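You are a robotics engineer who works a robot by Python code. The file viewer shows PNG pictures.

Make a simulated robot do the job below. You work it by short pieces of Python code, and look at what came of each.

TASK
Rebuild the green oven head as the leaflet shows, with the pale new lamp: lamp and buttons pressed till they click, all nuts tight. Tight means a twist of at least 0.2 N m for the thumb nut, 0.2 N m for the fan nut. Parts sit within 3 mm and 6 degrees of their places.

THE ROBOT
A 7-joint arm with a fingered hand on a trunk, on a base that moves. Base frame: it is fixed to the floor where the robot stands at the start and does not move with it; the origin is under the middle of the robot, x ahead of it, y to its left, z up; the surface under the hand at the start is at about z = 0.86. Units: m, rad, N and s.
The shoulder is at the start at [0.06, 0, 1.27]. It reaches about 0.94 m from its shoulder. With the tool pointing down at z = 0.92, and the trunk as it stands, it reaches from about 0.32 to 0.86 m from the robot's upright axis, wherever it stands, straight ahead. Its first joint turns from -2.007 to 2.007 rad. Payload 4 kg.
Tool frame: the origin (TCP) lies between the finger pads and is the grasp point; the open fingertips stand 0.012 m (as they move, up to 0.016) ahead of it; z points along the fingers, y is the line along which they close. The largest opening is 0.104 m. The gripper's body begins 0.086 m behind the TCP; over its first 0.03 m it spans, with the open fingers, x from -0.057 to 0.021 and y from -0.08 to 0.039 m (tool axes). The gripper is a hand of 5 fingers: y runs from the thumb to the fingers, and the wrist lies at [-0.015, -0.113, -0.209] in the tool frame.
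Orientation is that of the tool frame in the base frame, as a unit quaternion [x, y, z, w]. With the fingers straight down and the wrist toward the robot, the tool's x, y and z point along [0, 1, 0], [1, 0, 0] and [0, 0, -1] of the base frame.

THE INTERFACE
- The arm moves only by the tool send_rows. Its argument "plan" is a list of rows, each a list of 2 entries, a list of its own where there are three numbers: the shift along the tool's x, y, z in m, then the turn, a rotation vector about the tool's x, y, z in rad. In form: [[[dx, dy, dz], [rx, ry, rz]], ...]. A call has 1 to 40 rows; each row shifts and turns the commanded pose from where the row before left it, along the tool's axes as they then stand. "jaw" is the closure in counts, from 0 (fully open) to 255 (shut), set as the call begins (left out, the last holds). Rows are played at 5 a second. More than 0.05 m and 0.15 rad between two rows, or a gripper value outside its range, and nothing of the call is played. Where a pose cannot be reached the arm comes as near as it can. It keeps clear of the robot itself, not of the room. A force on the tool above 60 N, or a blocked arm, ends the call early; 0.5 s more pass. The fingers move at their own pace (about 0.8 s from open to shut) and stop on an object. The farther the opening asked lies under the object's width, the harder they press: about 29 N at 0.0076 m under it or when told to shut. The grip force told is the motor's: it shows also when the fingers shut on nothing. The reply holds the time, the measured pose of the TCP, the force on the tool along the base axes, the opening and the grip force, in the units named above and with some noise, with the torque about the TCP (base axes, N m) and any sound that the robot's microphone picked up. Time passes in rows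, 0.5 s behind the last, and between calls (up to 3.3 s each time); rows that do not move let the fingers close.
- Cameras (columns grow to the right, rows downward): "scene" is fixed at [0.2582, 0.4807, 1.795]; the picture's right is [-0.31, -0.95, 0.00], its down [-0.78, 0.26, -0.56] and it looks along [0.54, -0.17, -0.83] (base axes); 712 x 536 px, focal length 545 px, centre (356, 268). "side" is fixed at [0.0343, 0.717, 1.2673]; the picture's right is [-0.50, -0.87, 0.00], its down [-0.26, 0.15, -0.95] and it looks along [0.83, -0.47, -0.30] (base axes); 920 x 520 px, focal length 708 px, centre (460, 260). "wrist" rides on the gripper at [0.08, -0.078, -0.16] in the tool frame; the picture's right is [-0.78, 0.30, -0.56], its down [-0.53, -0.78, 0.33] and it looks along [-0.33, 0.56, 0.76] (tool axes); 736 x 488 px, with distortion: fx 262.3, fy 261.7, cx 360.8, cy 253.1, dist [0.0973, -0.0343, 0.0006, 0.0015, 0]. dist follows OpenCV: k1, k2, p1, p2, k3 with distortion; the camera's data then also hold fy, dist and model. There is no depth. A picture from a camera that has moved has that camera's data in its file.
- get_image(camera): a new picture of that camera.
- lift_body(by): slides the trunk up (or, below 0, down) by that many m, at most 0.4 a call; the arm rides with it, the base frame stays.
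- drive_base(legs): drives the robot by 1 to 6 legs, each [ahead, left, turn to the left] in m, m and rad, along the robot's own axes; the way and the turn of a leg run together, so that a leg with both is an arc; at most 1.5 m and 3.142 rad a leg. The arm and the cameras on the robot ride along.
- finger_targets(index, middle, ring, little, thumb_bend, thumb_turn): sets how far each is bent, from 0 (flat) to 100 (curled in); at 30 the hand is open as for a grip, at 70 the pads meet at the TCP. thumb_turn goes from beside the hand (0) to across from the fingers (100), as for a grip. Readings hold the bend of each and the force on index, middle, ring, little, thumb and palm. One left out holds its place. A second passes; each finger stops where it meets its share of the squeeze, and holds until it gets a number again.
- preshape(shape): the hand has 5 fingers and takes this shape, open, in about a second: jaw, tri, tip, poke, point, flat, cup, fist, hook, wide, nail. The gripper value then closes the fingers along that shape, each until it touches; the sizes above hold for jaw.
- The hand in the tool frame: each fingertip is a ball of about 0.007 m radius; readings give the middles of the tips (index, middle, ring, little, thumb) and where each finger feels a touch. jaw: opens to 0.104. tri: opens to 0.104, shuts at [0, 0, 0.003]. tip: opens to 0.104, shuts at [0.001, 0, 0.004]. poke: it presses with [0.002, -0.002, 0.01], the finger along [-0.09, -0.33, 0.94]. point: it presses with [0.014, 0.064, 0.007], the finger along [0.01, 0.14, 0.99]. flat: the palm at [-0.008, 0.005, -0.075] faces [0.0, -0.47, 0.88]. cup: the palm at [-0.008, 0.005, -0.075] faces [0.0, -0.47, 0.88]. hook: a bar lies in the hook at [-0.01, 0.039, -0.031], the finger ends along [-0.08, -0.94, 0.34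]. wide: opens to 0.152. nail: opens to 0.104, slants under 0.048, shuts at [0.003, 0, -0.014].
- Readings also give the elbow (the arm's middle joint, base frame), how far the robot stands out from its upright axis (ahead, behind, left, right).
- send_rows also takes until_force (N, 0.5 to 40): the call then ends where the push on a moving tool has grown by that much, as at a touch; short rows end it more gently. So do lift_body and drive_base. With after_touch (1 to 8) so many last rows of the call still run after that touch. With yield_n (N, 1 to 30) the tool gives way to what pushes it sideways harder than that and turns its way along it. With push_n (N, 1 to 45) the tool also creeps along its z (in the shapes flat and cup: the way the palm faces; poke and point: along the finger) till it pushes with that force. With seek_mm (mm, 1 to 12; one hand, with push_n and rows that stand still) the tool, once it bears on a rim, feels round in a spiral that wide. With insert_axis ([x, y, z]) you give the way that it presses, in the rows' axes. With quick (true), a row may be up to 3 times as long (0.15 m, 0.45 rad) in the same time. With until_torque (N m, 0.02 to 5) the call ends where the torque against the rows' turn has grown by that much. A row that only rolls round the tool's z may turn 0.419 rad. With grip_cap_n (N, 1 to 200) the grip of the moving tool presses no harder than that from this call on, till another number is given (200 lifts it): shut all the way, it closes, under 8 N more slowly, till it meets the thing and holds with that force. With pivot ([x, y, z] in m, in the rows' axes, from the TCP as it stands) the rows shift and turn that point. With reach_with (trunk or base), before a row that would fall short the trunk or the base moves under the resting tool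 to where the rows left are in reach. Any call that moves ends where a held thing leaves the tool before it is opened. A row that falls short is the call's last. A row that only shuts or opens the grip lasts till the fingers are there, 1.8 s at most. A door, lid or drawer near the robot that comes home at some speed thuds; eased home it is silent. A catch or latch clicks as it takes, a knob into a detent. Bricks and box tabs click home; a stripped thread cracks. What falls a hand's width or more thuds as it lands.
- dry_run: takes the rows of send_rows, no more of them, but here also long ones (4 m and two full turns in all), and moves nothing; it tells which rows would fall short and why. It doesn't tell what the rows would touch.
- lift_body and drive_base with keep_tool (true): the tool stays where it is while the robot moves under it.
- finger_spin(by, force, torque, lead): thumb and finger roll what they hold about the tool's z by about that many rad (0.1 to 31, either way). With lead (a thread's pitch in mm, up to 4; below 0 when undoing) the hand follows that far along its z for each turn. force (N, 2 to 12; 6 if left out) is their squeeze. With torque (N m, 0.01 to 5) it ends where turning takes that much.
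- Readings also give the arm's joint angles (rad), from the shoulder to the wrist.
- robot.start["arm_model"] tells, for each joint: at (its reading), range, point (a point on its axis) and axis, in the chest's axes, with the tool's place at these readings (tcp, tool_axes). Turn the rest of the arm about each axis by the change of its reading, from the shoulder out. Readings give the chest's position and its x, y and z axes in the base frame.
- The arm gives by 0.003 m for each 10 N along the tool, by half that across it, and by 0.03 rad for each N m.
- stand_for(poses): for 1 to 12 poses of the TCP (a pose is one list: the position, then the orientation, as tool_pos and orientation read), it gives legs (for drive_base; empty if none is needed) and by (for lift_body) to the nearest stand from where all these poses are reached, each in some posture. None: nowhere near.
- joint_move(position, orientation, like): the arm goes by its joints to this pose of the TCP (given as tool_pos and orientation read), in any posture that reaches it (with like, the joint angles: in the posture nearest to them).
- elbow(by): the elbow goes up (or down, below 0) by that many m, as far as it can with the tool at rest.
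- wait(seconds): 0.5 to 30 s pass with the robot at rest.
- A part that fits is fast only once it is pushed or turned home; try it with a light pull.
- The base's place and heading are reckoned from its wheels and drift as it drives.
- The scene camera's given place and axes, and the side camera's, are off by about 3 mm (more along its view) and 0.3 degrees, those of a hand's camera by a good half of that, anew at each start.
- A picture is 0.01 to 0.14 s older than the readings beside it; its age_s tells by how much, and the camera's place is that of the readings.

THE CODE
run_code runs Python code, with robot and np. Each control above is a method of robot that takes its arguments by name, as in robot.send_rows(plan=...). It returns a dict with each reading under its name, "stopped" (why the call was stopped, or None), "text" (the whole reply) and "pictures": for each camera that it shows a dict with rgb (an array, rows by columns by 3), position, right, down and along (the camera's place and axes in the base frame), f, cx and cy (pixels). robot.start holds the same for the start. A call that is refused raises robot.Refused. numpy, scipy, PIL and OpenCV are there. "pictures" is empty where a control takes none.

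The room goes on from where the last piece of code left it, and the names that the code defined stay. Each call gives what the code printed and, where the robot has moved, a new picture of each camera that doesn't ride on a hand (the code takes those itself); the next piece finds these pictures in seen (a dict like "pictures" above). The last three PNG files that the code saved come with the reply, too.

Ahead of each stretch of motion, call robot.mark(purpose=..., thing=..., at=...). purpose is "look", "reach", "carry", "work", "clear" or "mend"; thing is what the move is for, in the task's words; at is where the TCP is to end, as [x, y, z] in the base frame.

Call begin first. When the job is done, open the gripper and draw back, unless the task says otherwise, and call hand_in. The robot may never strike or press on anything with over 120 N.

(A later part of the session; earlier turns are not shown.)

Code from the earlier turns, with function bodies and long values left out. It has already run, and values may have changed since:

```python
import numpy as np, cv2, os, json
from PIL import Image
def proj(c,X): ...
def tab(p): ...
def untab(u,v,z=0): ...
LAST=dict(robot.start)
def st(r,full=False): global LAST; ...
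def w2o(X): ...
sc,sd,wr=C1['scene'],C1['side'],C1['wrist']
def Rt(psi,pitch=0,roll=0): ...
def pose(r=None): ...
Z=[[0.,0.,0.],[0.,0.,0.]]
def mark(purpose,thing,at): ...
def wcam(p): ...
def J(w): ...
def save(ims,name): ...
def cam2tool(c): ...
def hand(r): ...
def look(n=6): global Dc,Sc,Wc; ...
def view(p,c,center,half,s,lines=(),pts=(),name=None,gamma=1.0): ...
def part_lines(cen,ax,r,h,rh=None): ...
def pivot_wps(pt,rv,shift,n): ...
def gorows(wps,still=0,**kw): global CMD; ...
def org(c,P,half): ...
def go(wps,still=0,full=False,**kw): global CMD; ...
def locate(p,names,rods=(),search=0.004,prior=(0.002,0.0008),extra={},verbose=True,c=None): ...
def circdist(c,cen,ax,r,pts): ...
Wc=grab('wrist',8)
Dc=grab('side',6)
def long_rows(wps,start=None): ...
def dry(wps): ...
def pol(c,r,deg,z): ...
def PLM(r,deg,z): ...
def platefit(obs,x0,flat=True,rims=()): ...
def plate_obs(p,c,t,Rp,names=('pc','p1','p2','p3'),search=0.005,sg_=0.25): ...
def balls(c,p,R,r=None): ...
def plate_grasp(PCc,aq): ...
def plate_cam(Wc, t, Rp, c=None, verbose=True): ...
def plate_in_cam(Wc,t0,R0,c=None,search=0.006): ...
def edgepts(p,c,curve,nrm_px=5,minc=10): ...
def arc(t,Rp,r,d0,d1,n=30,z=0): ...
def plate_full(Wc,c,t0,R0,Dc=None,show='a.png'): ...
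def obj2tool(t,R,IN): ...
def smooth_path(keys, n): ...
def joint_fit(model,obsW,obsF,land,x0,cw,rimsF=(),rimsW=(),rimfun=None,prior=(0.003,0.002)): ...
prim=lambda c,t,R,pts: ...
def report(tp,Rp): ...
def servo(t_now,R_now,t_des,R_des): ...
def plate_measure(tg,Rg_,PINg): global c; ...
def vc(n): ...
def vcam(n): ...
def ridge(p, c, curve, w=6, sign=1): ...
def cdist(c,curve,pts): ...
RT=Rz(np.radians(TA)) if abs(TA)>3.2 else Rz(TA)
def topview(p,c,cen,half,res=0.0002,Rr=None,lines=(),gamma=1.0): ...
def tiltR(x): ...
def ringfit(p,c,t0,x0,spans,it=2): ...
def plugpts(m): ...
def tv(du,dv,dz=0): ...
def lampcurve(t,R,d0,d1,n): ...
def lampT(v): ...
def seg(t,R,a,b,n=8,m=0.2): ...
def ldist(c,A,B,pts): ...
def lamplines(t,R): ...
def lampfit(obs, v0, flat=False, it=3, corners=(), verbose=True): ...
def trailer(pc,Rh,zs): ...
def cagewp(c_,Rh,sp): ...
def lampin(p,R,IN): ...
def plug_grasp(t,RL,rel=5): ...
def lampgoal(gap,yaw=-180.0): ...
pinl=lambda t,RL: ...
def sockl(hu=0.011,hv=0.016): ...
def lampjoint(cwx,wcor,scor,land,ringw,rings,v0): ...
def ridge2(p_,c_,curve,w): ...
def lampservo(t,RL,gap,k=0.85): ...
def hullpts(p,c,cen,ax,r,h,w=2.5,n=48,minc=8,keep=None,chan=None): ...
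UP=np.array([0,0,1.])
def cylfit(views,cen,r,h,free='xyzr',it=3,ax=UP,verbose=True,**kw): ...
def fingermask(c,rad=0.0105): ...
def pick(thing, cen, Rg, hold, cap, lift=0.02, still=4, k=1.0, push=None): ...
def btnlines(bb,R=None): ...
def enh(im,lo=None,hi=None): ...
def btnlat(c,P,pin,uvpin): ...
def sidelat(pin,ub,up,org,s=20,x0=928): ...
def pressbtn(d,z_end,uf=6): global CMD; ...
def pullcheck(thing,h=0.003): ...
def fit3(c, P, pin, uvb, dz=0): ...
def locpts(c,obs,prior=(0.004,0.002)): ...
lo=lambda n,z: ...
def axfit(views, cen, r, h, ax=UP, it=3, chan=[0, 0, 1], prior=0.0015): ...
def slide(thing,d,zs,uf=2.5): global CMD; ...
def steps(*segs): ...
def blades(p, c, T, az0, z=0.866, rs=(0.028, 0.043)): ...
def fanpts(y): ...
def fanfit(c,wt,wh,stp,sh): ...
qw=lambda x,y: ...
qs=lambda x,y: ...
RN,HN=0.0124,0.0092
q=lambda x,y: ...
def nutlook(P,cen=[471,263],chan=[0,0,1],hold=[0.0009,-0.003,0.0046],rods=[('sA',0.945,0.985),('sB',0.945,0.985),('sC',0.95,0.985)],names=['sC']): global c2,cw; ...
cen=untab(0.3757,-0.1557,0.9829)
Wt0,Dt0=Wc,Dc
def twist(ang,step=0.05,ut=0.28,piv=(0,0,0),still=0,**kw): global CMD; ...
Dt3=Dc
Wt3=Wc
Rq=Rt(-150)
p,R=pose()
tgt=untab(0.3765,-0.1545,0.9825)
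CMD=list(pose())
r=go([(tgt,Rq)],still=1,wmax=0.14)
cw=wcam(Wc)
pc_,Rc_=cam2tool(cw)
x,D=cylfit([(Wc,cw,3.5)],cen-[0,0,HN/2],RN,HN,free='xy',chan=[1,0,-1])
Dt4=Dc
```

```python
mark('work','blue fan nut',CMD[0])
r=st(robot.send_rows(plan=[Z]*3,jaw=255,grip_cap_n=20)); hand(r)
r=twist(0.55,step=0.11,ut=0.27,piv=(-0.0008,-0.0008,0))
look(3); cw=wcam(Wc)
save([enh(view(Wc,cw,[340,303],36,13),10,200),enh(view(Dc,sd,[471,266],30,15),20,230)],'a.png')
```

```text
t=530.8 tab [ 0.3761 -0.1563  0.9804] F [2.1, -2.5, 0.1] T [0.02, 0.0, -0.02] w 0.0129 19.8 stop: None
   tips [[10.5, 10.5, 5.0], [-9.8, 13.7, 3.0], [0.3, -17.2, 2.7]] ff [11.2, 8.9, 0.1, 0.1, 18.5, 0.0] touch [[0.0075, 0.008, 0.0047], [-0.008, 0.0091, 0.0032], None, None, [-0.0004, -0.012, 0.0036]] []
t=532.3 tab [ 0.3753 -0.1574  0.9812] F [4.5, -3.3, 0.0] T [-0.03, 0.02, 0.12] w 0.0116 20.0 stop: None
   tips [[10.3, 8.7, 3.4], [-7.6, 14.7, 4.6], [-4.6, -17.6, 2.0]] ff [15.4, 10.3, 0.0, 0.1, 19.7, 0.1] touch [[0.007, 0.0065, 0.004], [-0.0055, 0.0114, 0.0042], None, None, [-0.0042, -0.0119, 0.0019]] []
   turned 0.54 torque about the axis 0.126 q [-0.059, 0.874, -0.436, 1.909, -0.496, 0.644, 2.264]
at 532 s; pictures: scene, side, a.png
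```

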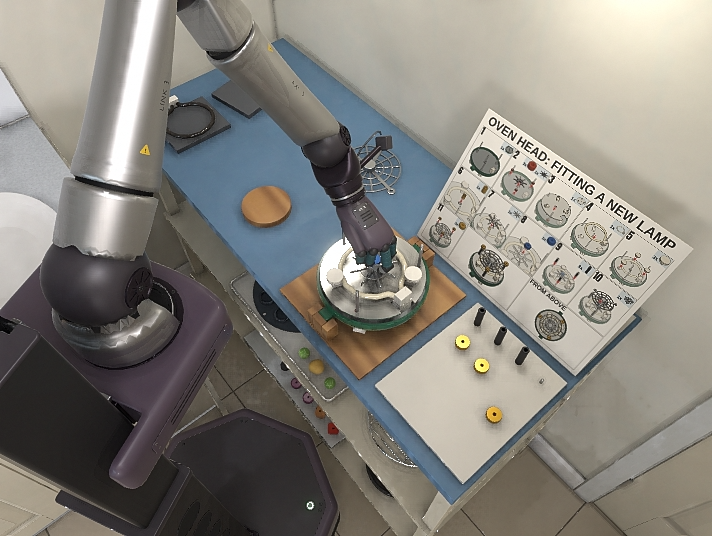

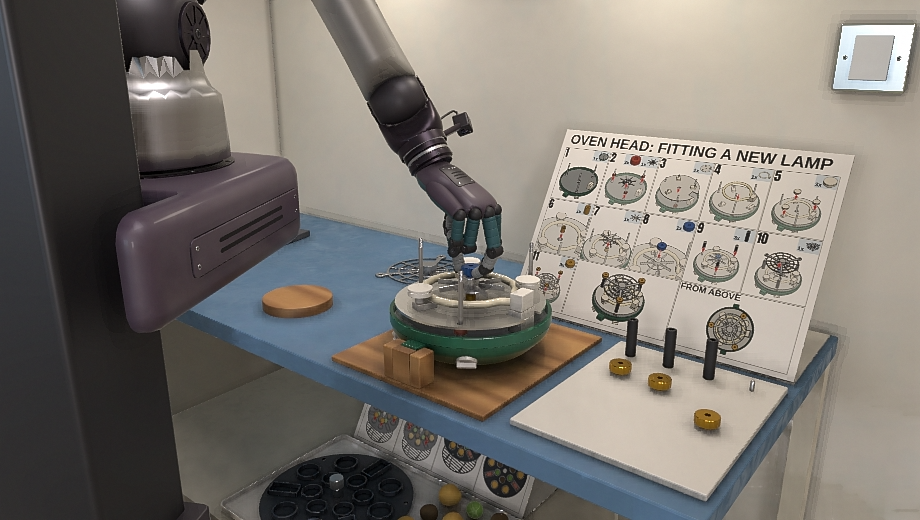

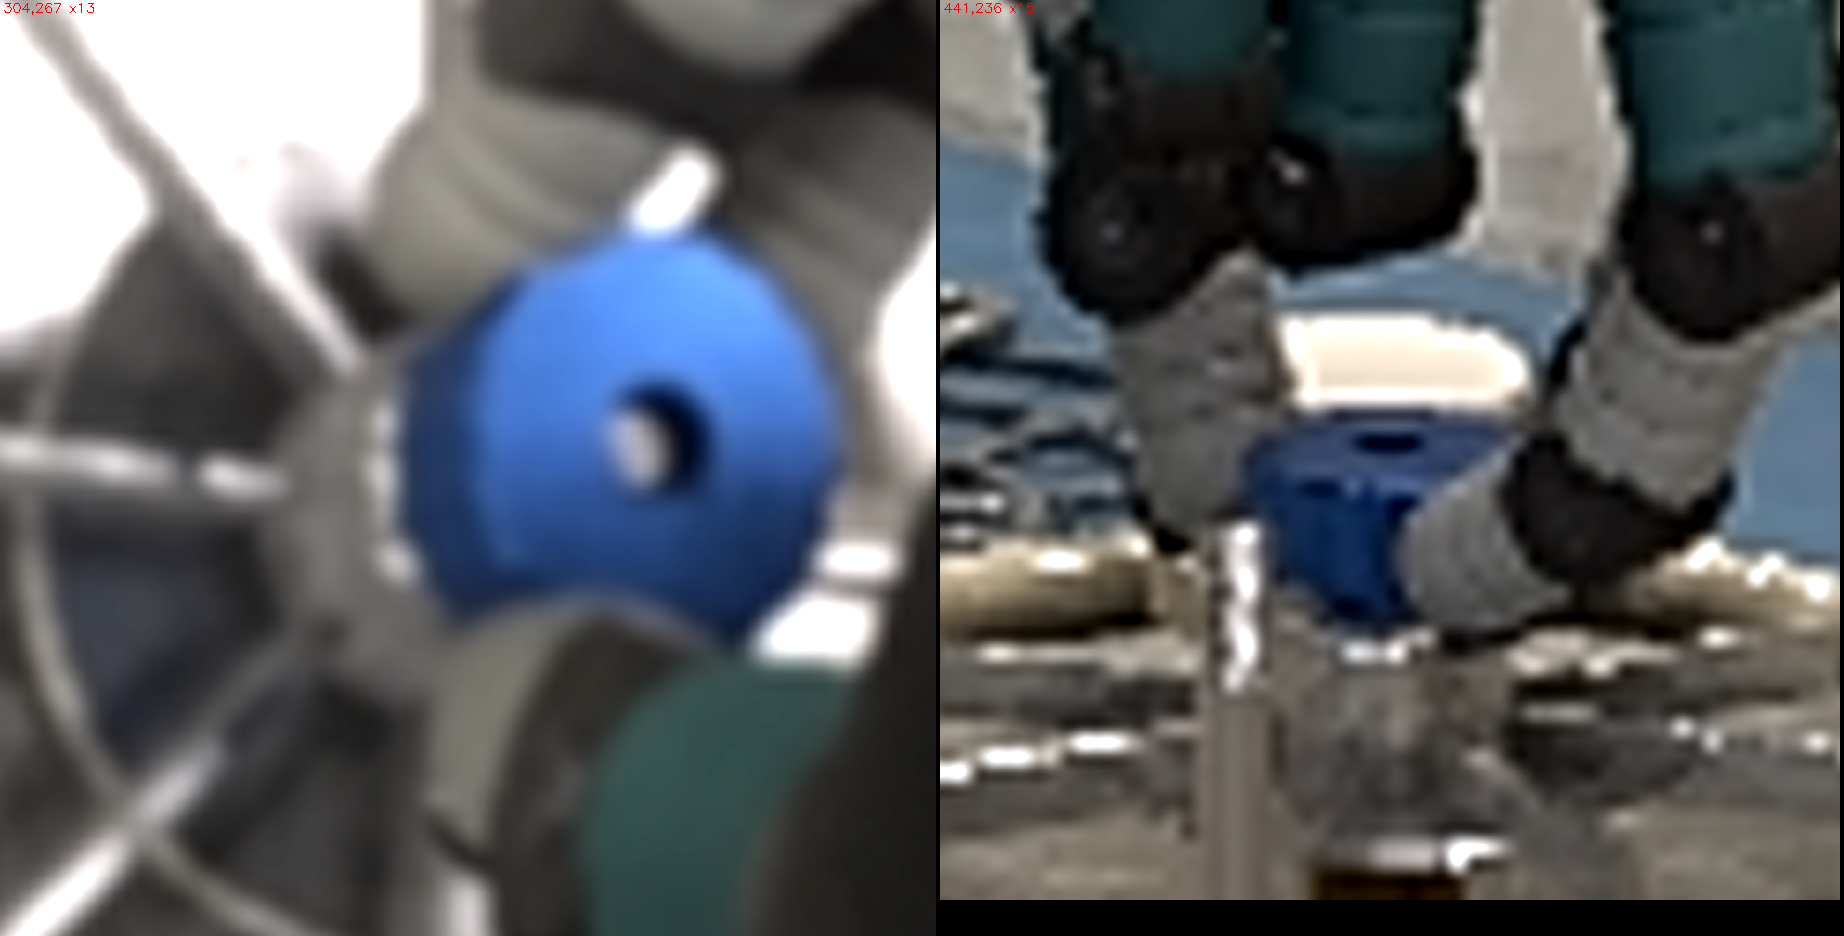

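```python
r=st(robot.send_rows(plan=[Z]*1,jaw=J(0.036))); hand(r)
look(12); cw=wcam(Wc); Dt5=Dc; Wt5=Wc
save([enh(view(D_,sd,[471,269],(12,9),19),0,140) for D_ in (Dt0,Dt4,Dt5)],'b.png')
def unwrap(p,c,T,r,z0,z1,a0=-80,a1=80):
    v=c['t']-T; az=np.arctan2(v[1],v[0]); A=az+np.radians(np.arange(a0,a1,0.25)); zs=np.linspace(z1,z0,20)
    G=np.stack([T[0]+r*np.cos(A)[None]+0*zs[:,None],T[1]+r*np.sin(A)[None]+0*zs[:,None],zs[:,None]+0*A[None]],-1); uv=proj(c,G)-0.5
    return cv2.remap(p['f32'],uv[...,0].astype(np.float32),uv[...,1].astype(np.float32),cv2.INTER_CUBIC).mean(0)[:,2]
import matplotlib
```

```text
t=534.8 tab [ 0.3752 -0.1576  0.9808] F [0.5, 0.0, 0.6] T [0.02, 0.03, -0.01] w 0.0356 0.0 stop: None
   tips [[8.7, 25.1, 4.2], [-9.4, 24.6, 4.1], [0.8, -25.9, 4.0]] ff [0.0, 0.0, 0.0, 0.0, 0.0, 0.0] touch None []
Traceback (most recent call last):
  File "code211", line 8, in <module>
    import matplotlib
ModuleNotFoundError: No module named 'matplotlib'
at 535 s; pictures: scene, side, b.png
```

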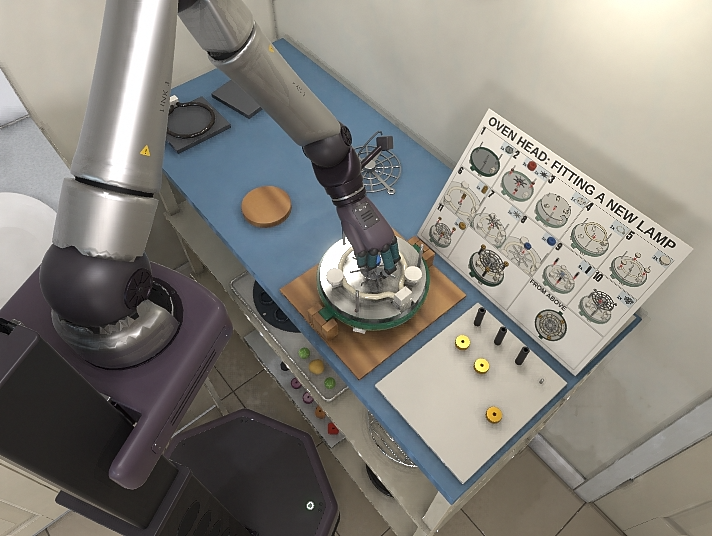

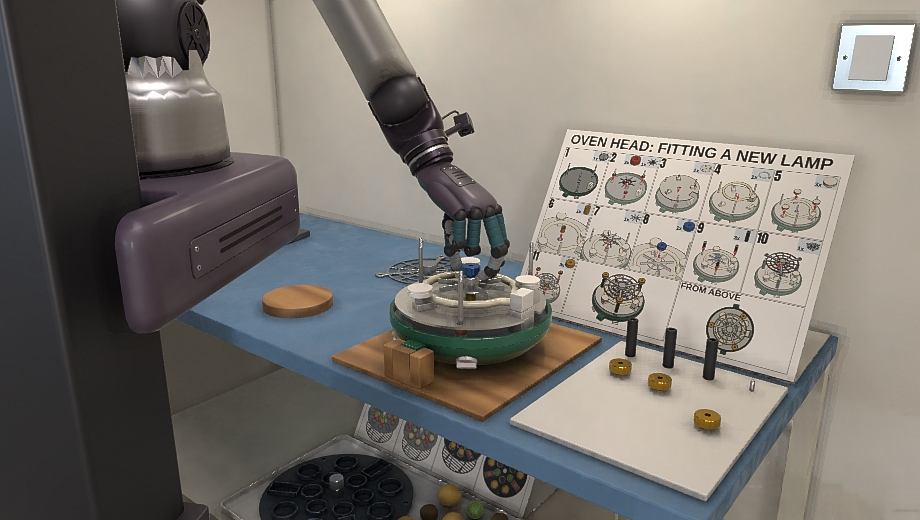

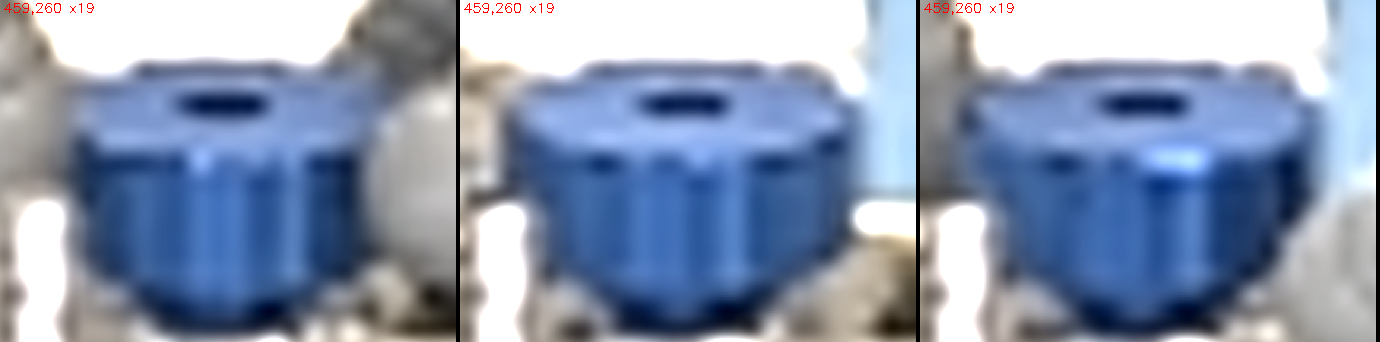

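```python
pc_,Rc_=cam2tool(cw)
x,D=cylfit([(Wc,cw,3.5)],cen-[0,0,HN/2],RN,HN,free='xy',chan=[1,0,-1]); o=Rc_.T@(x[:3]-pc_); print(o,tab(CMD[0]))
r=gorows([(CMD[0]+CMD[1]@np.array([-0.0012,0,-0.0003]),None)])
r=st(robot.send_rows(plan=[Z]*3,jaw=255,grip_cap_n=26)); hand(r)
def circum(r):
    t=np.array(r['fingertips'])[[0,1,4],:2]; A=2*(t[1:]-t[0]); b=(t[1:]**2).sum(1)-(t[0]**2).sum(); return np.linalg.solve(A,b)
c_=circum(r); print('centre',c_)
r=twist(0.66,step=0.11,ut=0.26,piv=(c_[0],c_[1],0))
r=st(robot.send_rows(plan=[Z]*1,jaw=J(0.036))); hand(r)
look(12); cw=wcam(Wc); Dt6=Dc
save([enh(view(D_,sd,[471,269],(12,9),19),0,140) for D_ in (Dt4,Dt5,Dt6)],'b.png')
```

```text
cyl [ 0.3752 -0.1535  0.9783] r,h [12.4  9.2] rms 0.39 [44]
[-0.0015 -0.001   0.002 ] [ 0.376  -0.1542  0.9825]
t=535.4 tab [ 0.3746 -0.1557  0.9809] F [-0.3, 0.6, -0.4] T [0.0, 0.02, -0.03] w 0.0355 0.0 stop: None
   err mm [-0.3 -3.  -1.9] rot [ 0.    -0.     0.003] q [-0.059, 0.873, -0.438, 1.915, -0.496, 0.642, 2.264] []
t=537.2 tab [ 0.375  -0.1553  0.9805] F [0.3, 1.5, -0.4] T [-0.01, 0.01, 0.02] w 0.0146 18.5 stop: None
   tips [[10.4, 12.5, 3.6], [-9.0, 12.4, 3.5], [-0.5, -17.6, 2.8]] ff [8.9, 8.0, 0.0, 0.0, 16.9, 0.0] touch [[0.0073, 0.009, 0.0032], [-0.0062, 0.0086, 0.0025], None, None, [0.0001, -0.0133, 0.0026]] []
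centre [ 0.0008 -0.001 ]
t=539.4 tab [ 0.3793 -0.1463  0.9808] F [2.8, 14.8, -0.2] T [0.08, 0.08, -0.13] w 0.0087 26.5 stop: None
   tips [[11.0, 14.1, 4.0], [-10.5, -1.1, -2.2], [-4.0, -10.2, -0.4]] ff [16.0, 0.0, 0.0, 0.0, 24.5, 0.0] touch [[0.0095, 0.01, 0.0037], None, None, None, [-0.0015, -0.0048, -0.0003]] []
   turned 0.661 torque about the axis -0.144 q [0.072, 0.953, -0.384, 1.677, -0.136, 1.047, 2.471]
t=541.7 tab [ 0.3785 -0.148   0.9793] F [0.4, 0.4, 0.2] T [0.03, 0.0, 0.01] w 0.0359 0.0 stop: None
   tips [[8.6, 25.1, 3.7], [-8.8, 24.6, 3.2], [0.3, -27.1, 2.6]] ff [0.0, 0.1, 0.0, 0.0, 0.1, 0.1] touch None []
at 542 s; pictures: scene, side, b.png
```

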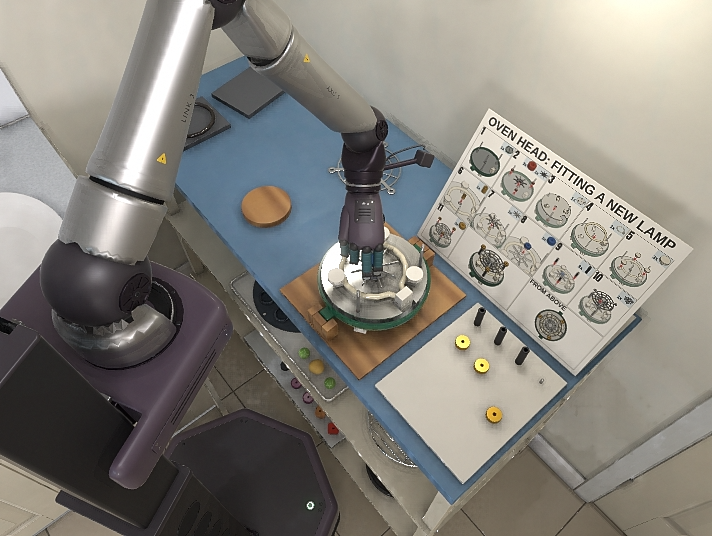

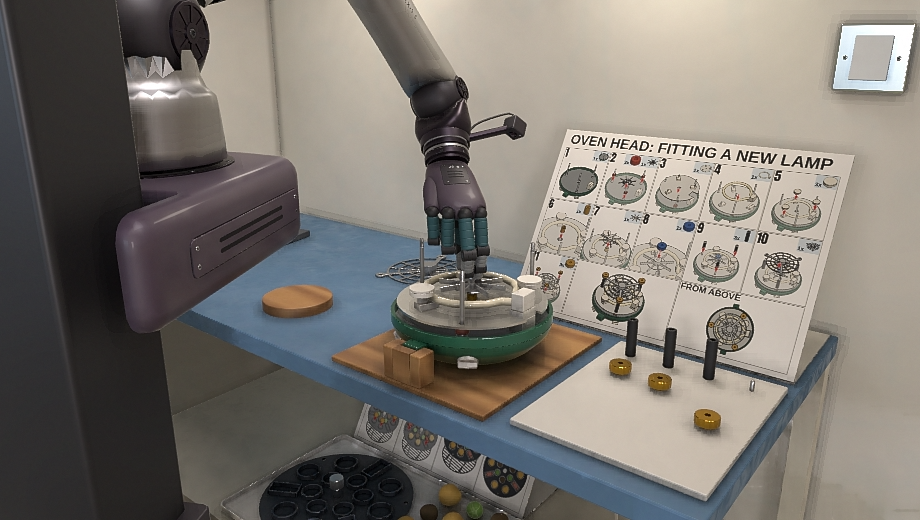

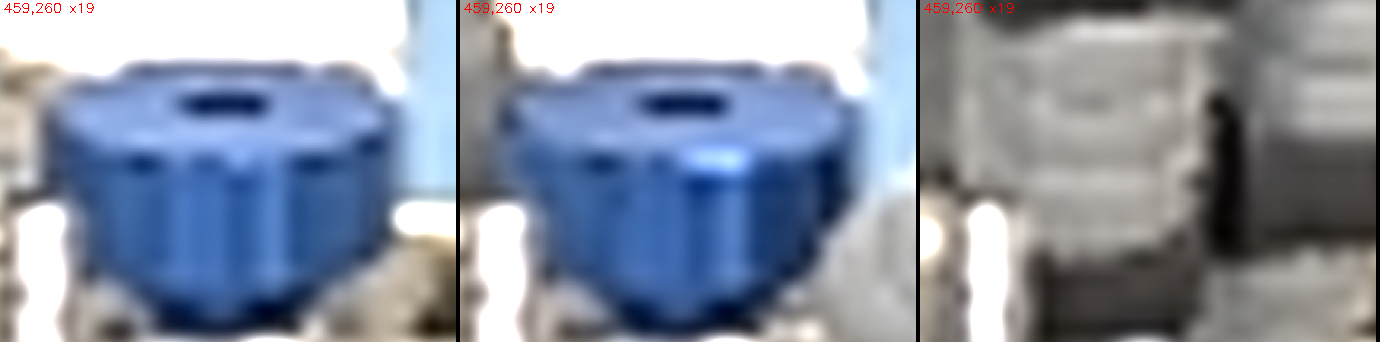

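```python
look(); cw=wcam(Wc); pc_,Rc_=cam2tool(cw); p,R=pose(); y=RT.T@R[:,1]
print('tcp',tab(p),'cam tcp',tab(pc_),'yaw',np.degrees(np.arctan2(y[1],y[0])),'CMD',tab(CMD[0]),LAST['joint angles'])
x,D=cylfit([(Wc,cw,6)],cen-[0,0,HN/2],RN,HN,free='xy',chan=[1,0,-1]); o=Rc_.T@(x[:3]-pc_); print(o)
save([enh(view(Wc,cw,[335,300],45,10,part_lines(x[:3],UP,RN,HN)),10,220),view(Dc,sd,[471,290],(95,85),5)],'a.png')
Image.fromarray(Wc['rgb']).resize((1472,976),Image.BICUBIC).save('b.png')
```

```text
tcp [ 0.3785 -0.148   0.9793] cam tcp [ 0.3771 -0.1476  0.9812] yaw 140.45981326788606 CMD [ 0.3767 -0.1525  0.9828] [0.068, 0.951, -0.386, 1.681, -0.138, 1.047, 2.473]
   cyl [ 0.3734 -0.1554  0.9783] r,h [12.4  9.2] rms 0.39 [48]
[ 0.0083 -0.0022  0.0028]
at 542 s; pictures: a.png, b.png
```

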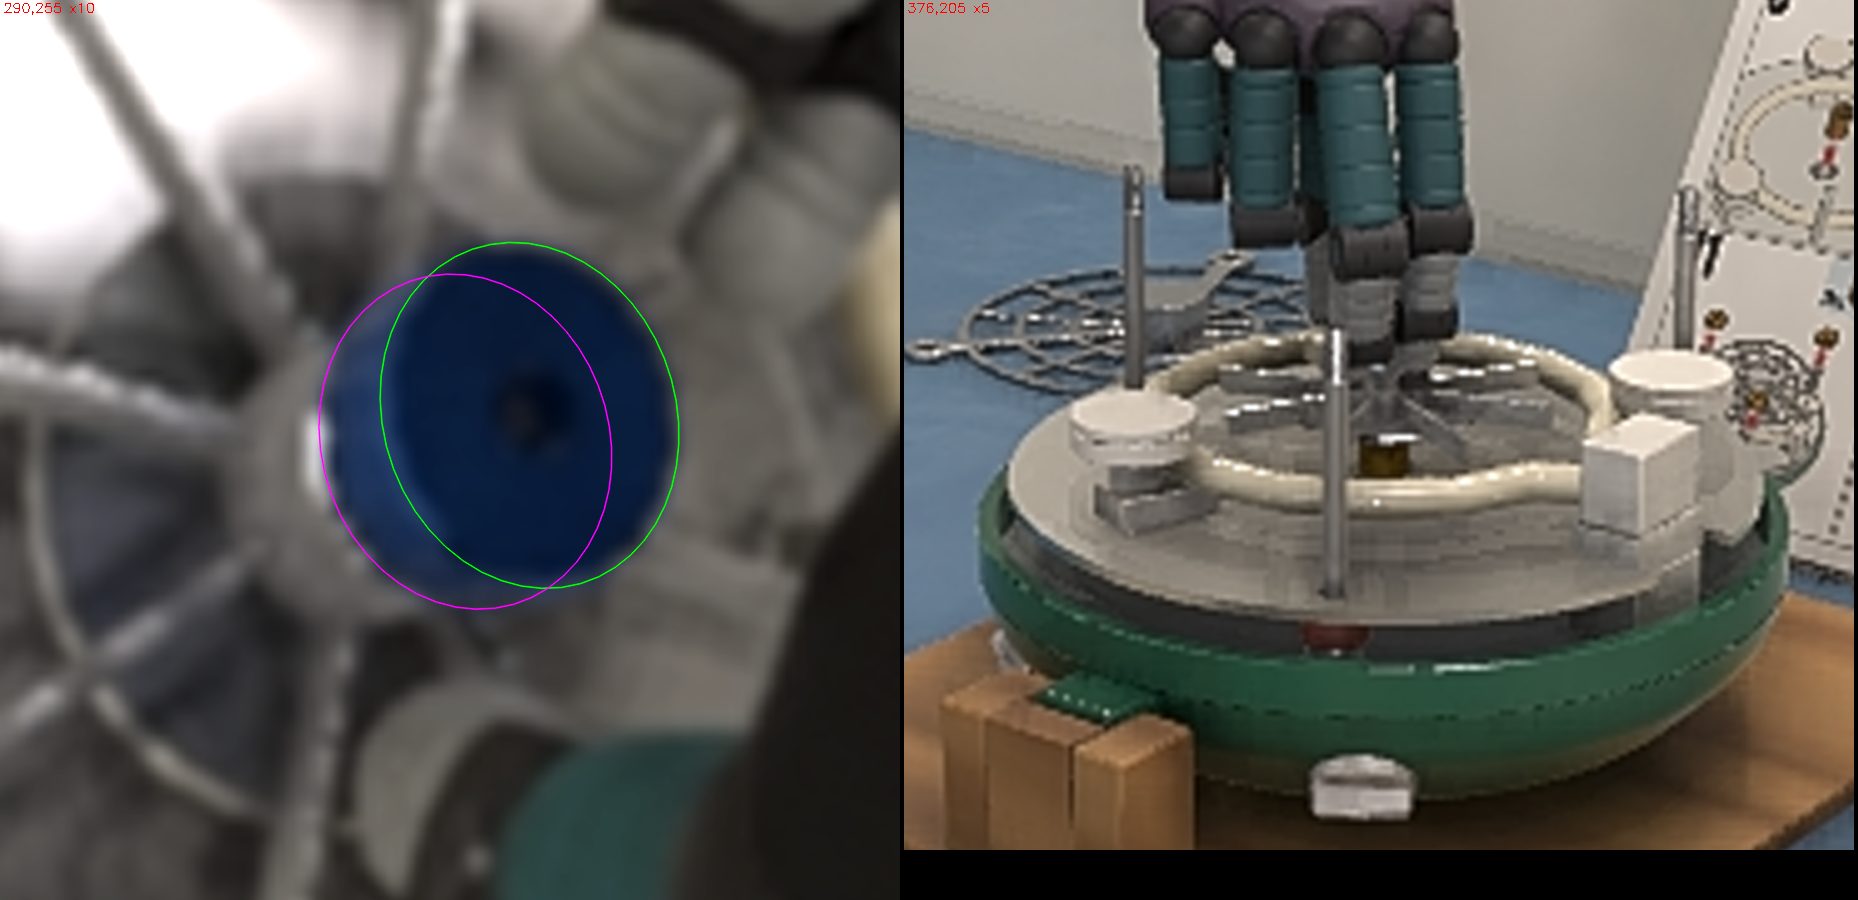

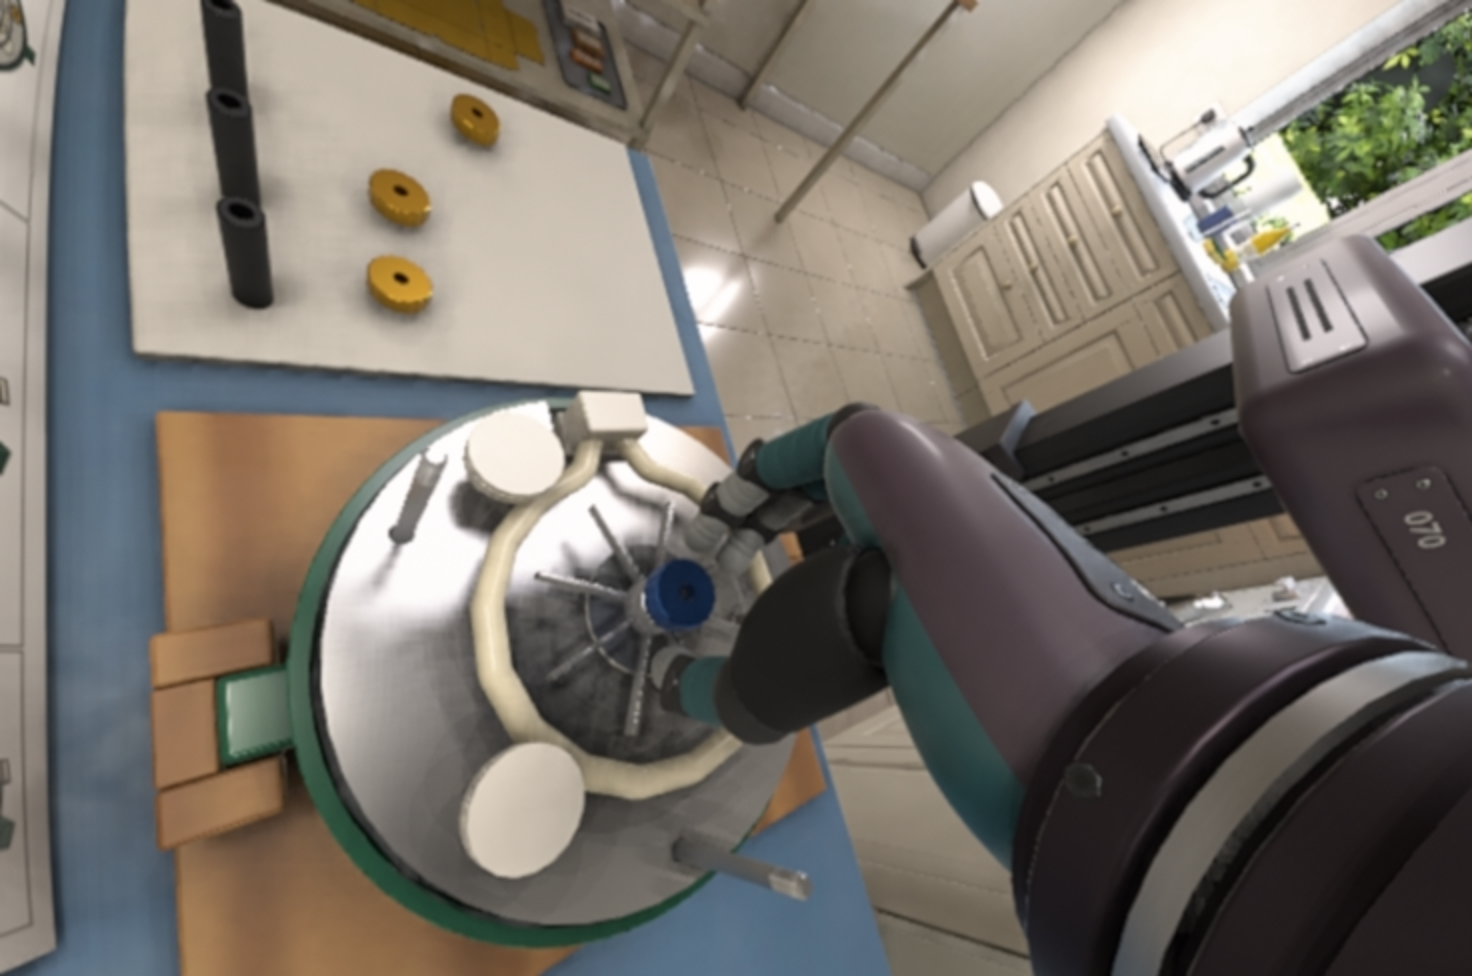

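```python
CMD=list(pose()); Rq=Rt(-135)
tgt=untab(0.3745,-0.1555,0.9825)
mark('mend','blue fan nut',tgt)
r=go([(tgt,Rt(-205),0.005),(tgt,Rq)],still=1,wmax=0.14,jaw=J(0.040)); hand(r)
look(); cw=wcam(Wc); pc_,Rc_=cam2tool(cw)
x,D=cylfit([(Wc,cw,4)],cen-[0,0,HN/2],RN,HN,free='xy',chan=[1,0,-1]); print(Rc_.T@(x[:3]-pc_))
save([enh(view(Wc,cw,[340,303],36,13,part_lines(x[:3],UP,RN,HN)),10,200),enh(view(Dc,sd,[471,266],30,15),20,230)],'a.png'); Dt7=Dc
```

```text
t=544.9 tab [ 0.3713 -0.1621  0.9855] F [-0.2, 0.4, 0.1] T [0.03, -0.01, -0.02] w 0.0387 0.1 stop: None
   rows 12 err mm [-0.5 -7.3  3. ] rot [-0.012  0.002  0.003] q [-0.422, 1.07, -0.937, 2.178, -0.904, -0.223, 2.149] []
   CMD reset
   tips [[8.2, 26.3, 3.8], [-8.9, 26.7, 4.3], [-0.1, -27.7, 3.3]] ff [0.0, 0.0, 0.1, 0.0, 0.0, 0.0] touch None []
   cyl [ 0.3751 -0.1562  0.9783] r,h [12.4  9.2] rms 0.49 [38]
[-0.0005 -0.0072  0.0071]
at 545 s; pictures: scene, side, a.png
```

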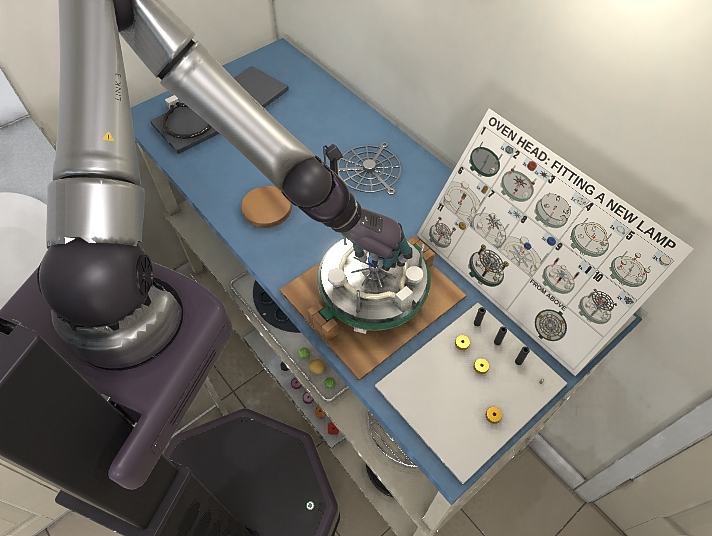

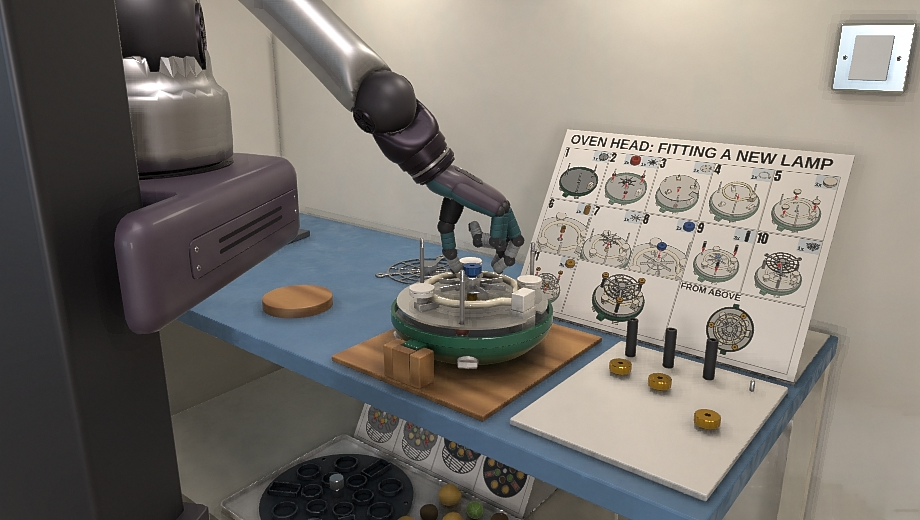

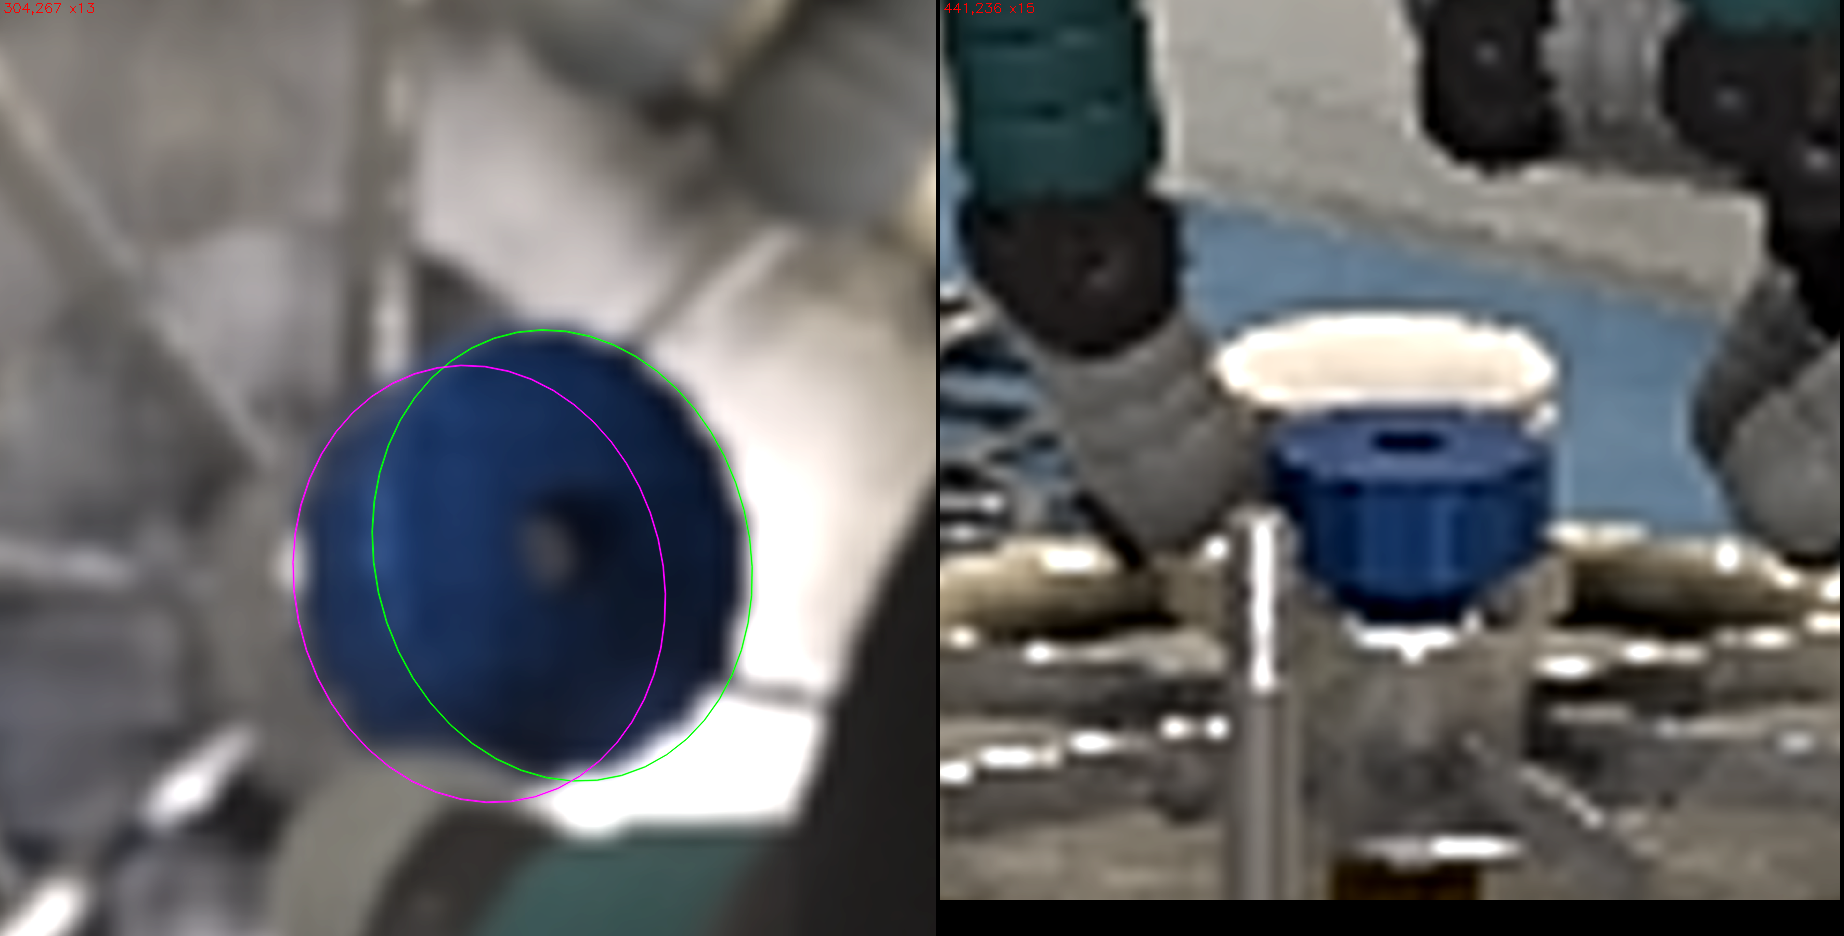

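```python
tgt=CMD[0]+CMD[1]@np.array([-0.0007,-0.0072,0.003])
r=go([(tgt,None,0.003)],still=1,ease=False); hand(r)
look(); cw=wcam(Wc); pc_,Rc_=cam2tool(cw)
x,D=cylfit([(Wc,cw,4)],cen-[0,0,HN/2],RN,HN,free='xy',chan=[1,0,-1]); print(Rc_.T@(x[:3]-pc_))
save([enh(view(Wc,cw,[340,303],36,13,part_lines(x[:3],UP,RN,HN)),10,200),enh(view(Dc,sd,[471,266],30,15),20,230)],'a.png'); Dt7=Dc
```

```text
t=545.8 tab [ 0.3752 -0.1563  0.9809] F [0.6, 0.1, 0.1] T [0.0, 0.03, -0.03] w 0.0387 0.1 stop: None
   rows 3 err mm [-0.6 -0.1 -1.5] rot [ 0.    -0.    -0.002] q [-0.447, 1.084, -0.937, 2.192, -0.878, -0.229, 2.149] []
   tips [[8.2, 26.3, 3.8], [-8.9, 26.7, 4.3], [-0.1, -27.7, 3.3]] ff [0.0, 0.1, 0.0, 0.0, 0.0, 0.0] touch None []
   cyl [ 0.3737 -0.1547  0.9783] r,h [12.4  9.2] rms 0.59 [48]
[-0.0005 -0.      0.004 ]
at 546 s; pictures: scene, side, a.png
```

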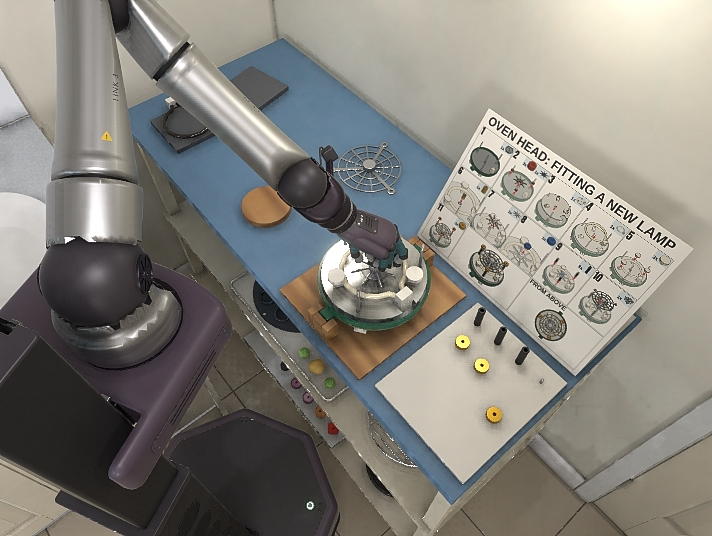

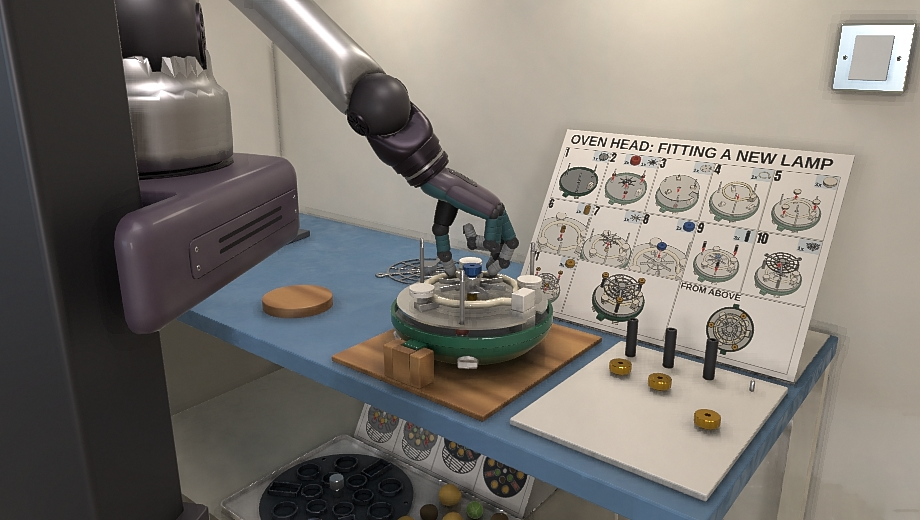

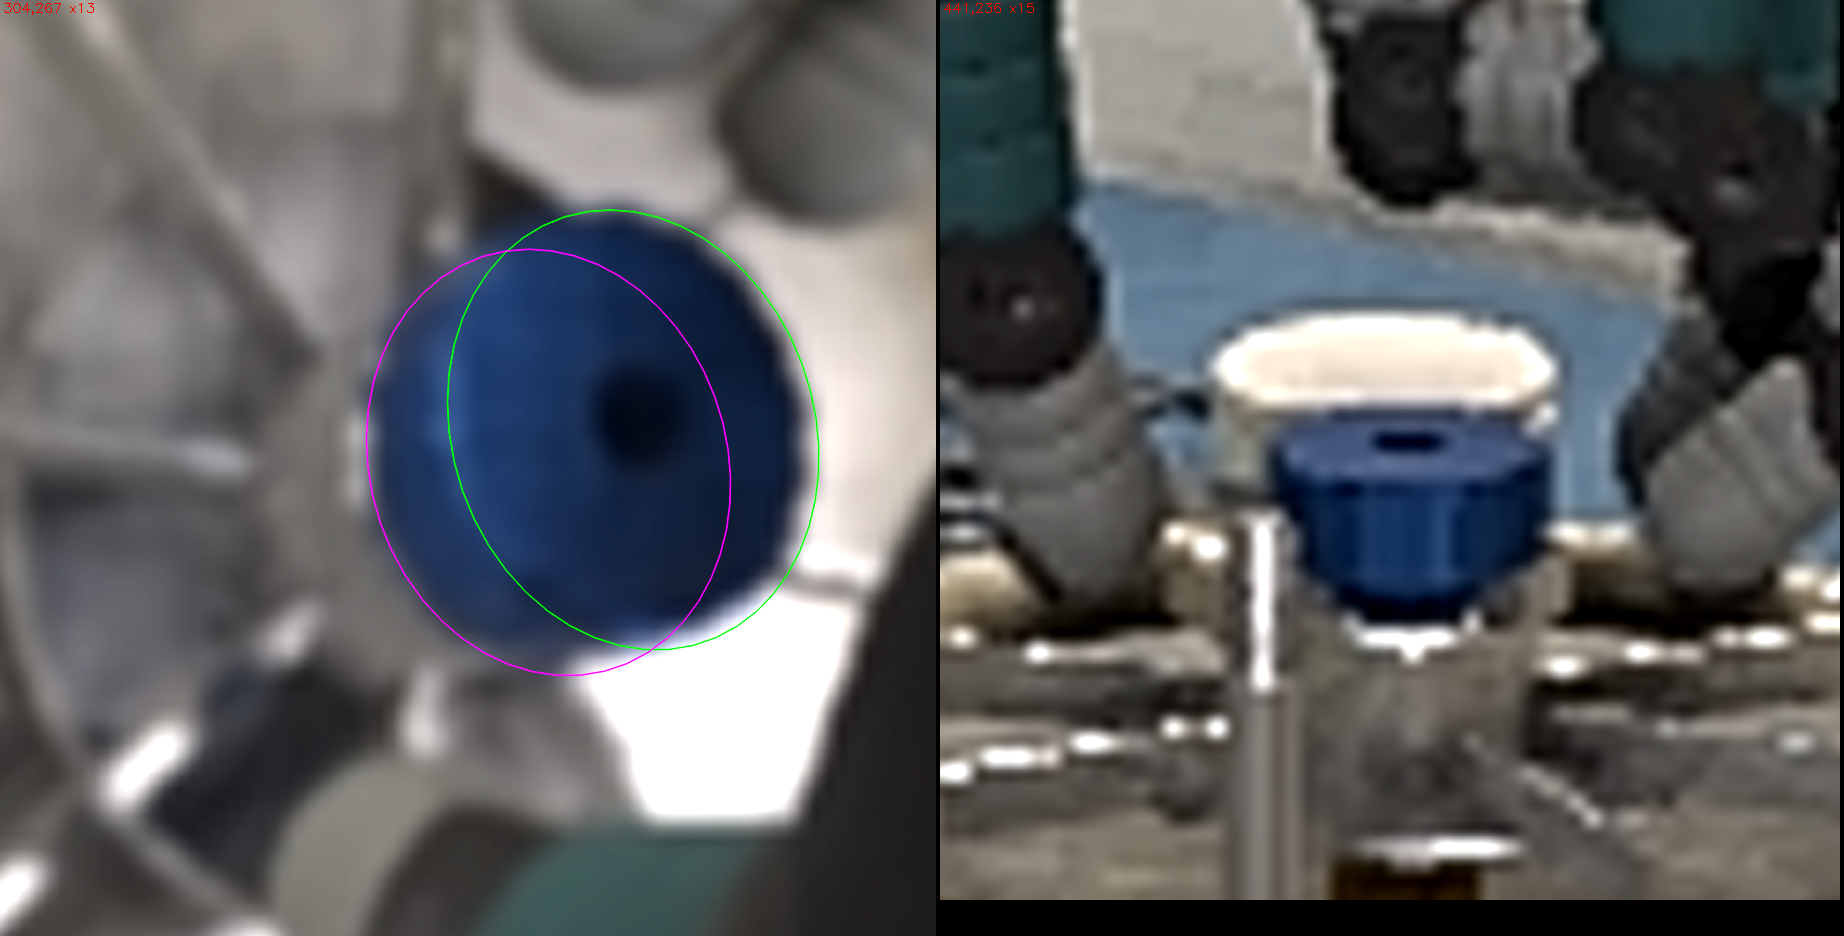

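```python
mark('work','blue fan nut',CMD[0])
r=gorows([(CMD[0]+CMD[1]@np.array([-0.0012,0.0003,-0.0016]),None)])
r=st(robot.send_rows(plan=[Z]*3,jaw=255,grip_cap_n=18)); hand(r)
c_=circum(r); print('centre',c_)
r=twist(0.49,step=0.07,ut=0.22,piv=(0,c_[1],0)); print('centre',circum(r))
look(2); cw=wcam(Wc)
save([enh(view(Wc,cw,[340,303],36,13),10,200),enh(view(Dc,sd,[471,266],30,15),20,230)],'a.png')
```

```text
t=546.3 tab [ 0.3746 -0.1559  0.9833] F [0.3, 0.1, -0.3] T [0.0, 0.03, 0.04] w 0.0387 0.2 stop: None
   err mm [-0.1 -0.1 -0.7] rot [ 0.    -0.    -0.002] q [-0.447, 1.079, -0.939, 2.196, -0.881, -0.227, 2.147] []
t=548.1 tab [ 0.3742 -0.1556  0.9833] F [-2.0, 1.3, 0.8] T [0.02, 0.02, -0.02] w 0.0152 14.3 stop: None
   tips [[8.3, 15.9, 3.5], [-7.6, 13.8, 3.6], [0.0, -16.3, 2.6]] ff [7.3, 6.8, 0.1, 0.0, 13.1, 0.1] touch [[0.0073, 0.0115, 0.0045], [-0.0061, 0.0095, 0.004], None, None, [0.0002, -0.0112, 0.0028]] []
centre [0.0023 0.0003]
t=550.3 tab [ 0.3739 -0.1524  0.9824] F [-1.0, 6.0, 0.3] T [0.01, -0.02, 0.16] w 0.0141 18.1 stop: None
   tips [[9.2, 13.3, 4.3], [-9.0, 11.3, 3.0], [-3.1, -16.2, 2.7]] ff [13.0, 7.8, 0.1, 0.0, 20.8, 0.0] touch [[0.0065, 0.0109, 0.0033], [-0.0045, 0.0097, 0.0051], None, None, [-0.0006, -0.0117, 0.0034]] []
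   turned 0.484 torque about the axis 0.161 q [-0.147, 0.859, -0.525, 2.047, -0.756, 0.386, 2.272]
centre [ 0.0015 -0.0008]
at 550 s; pictures: scene, side, a.png
```

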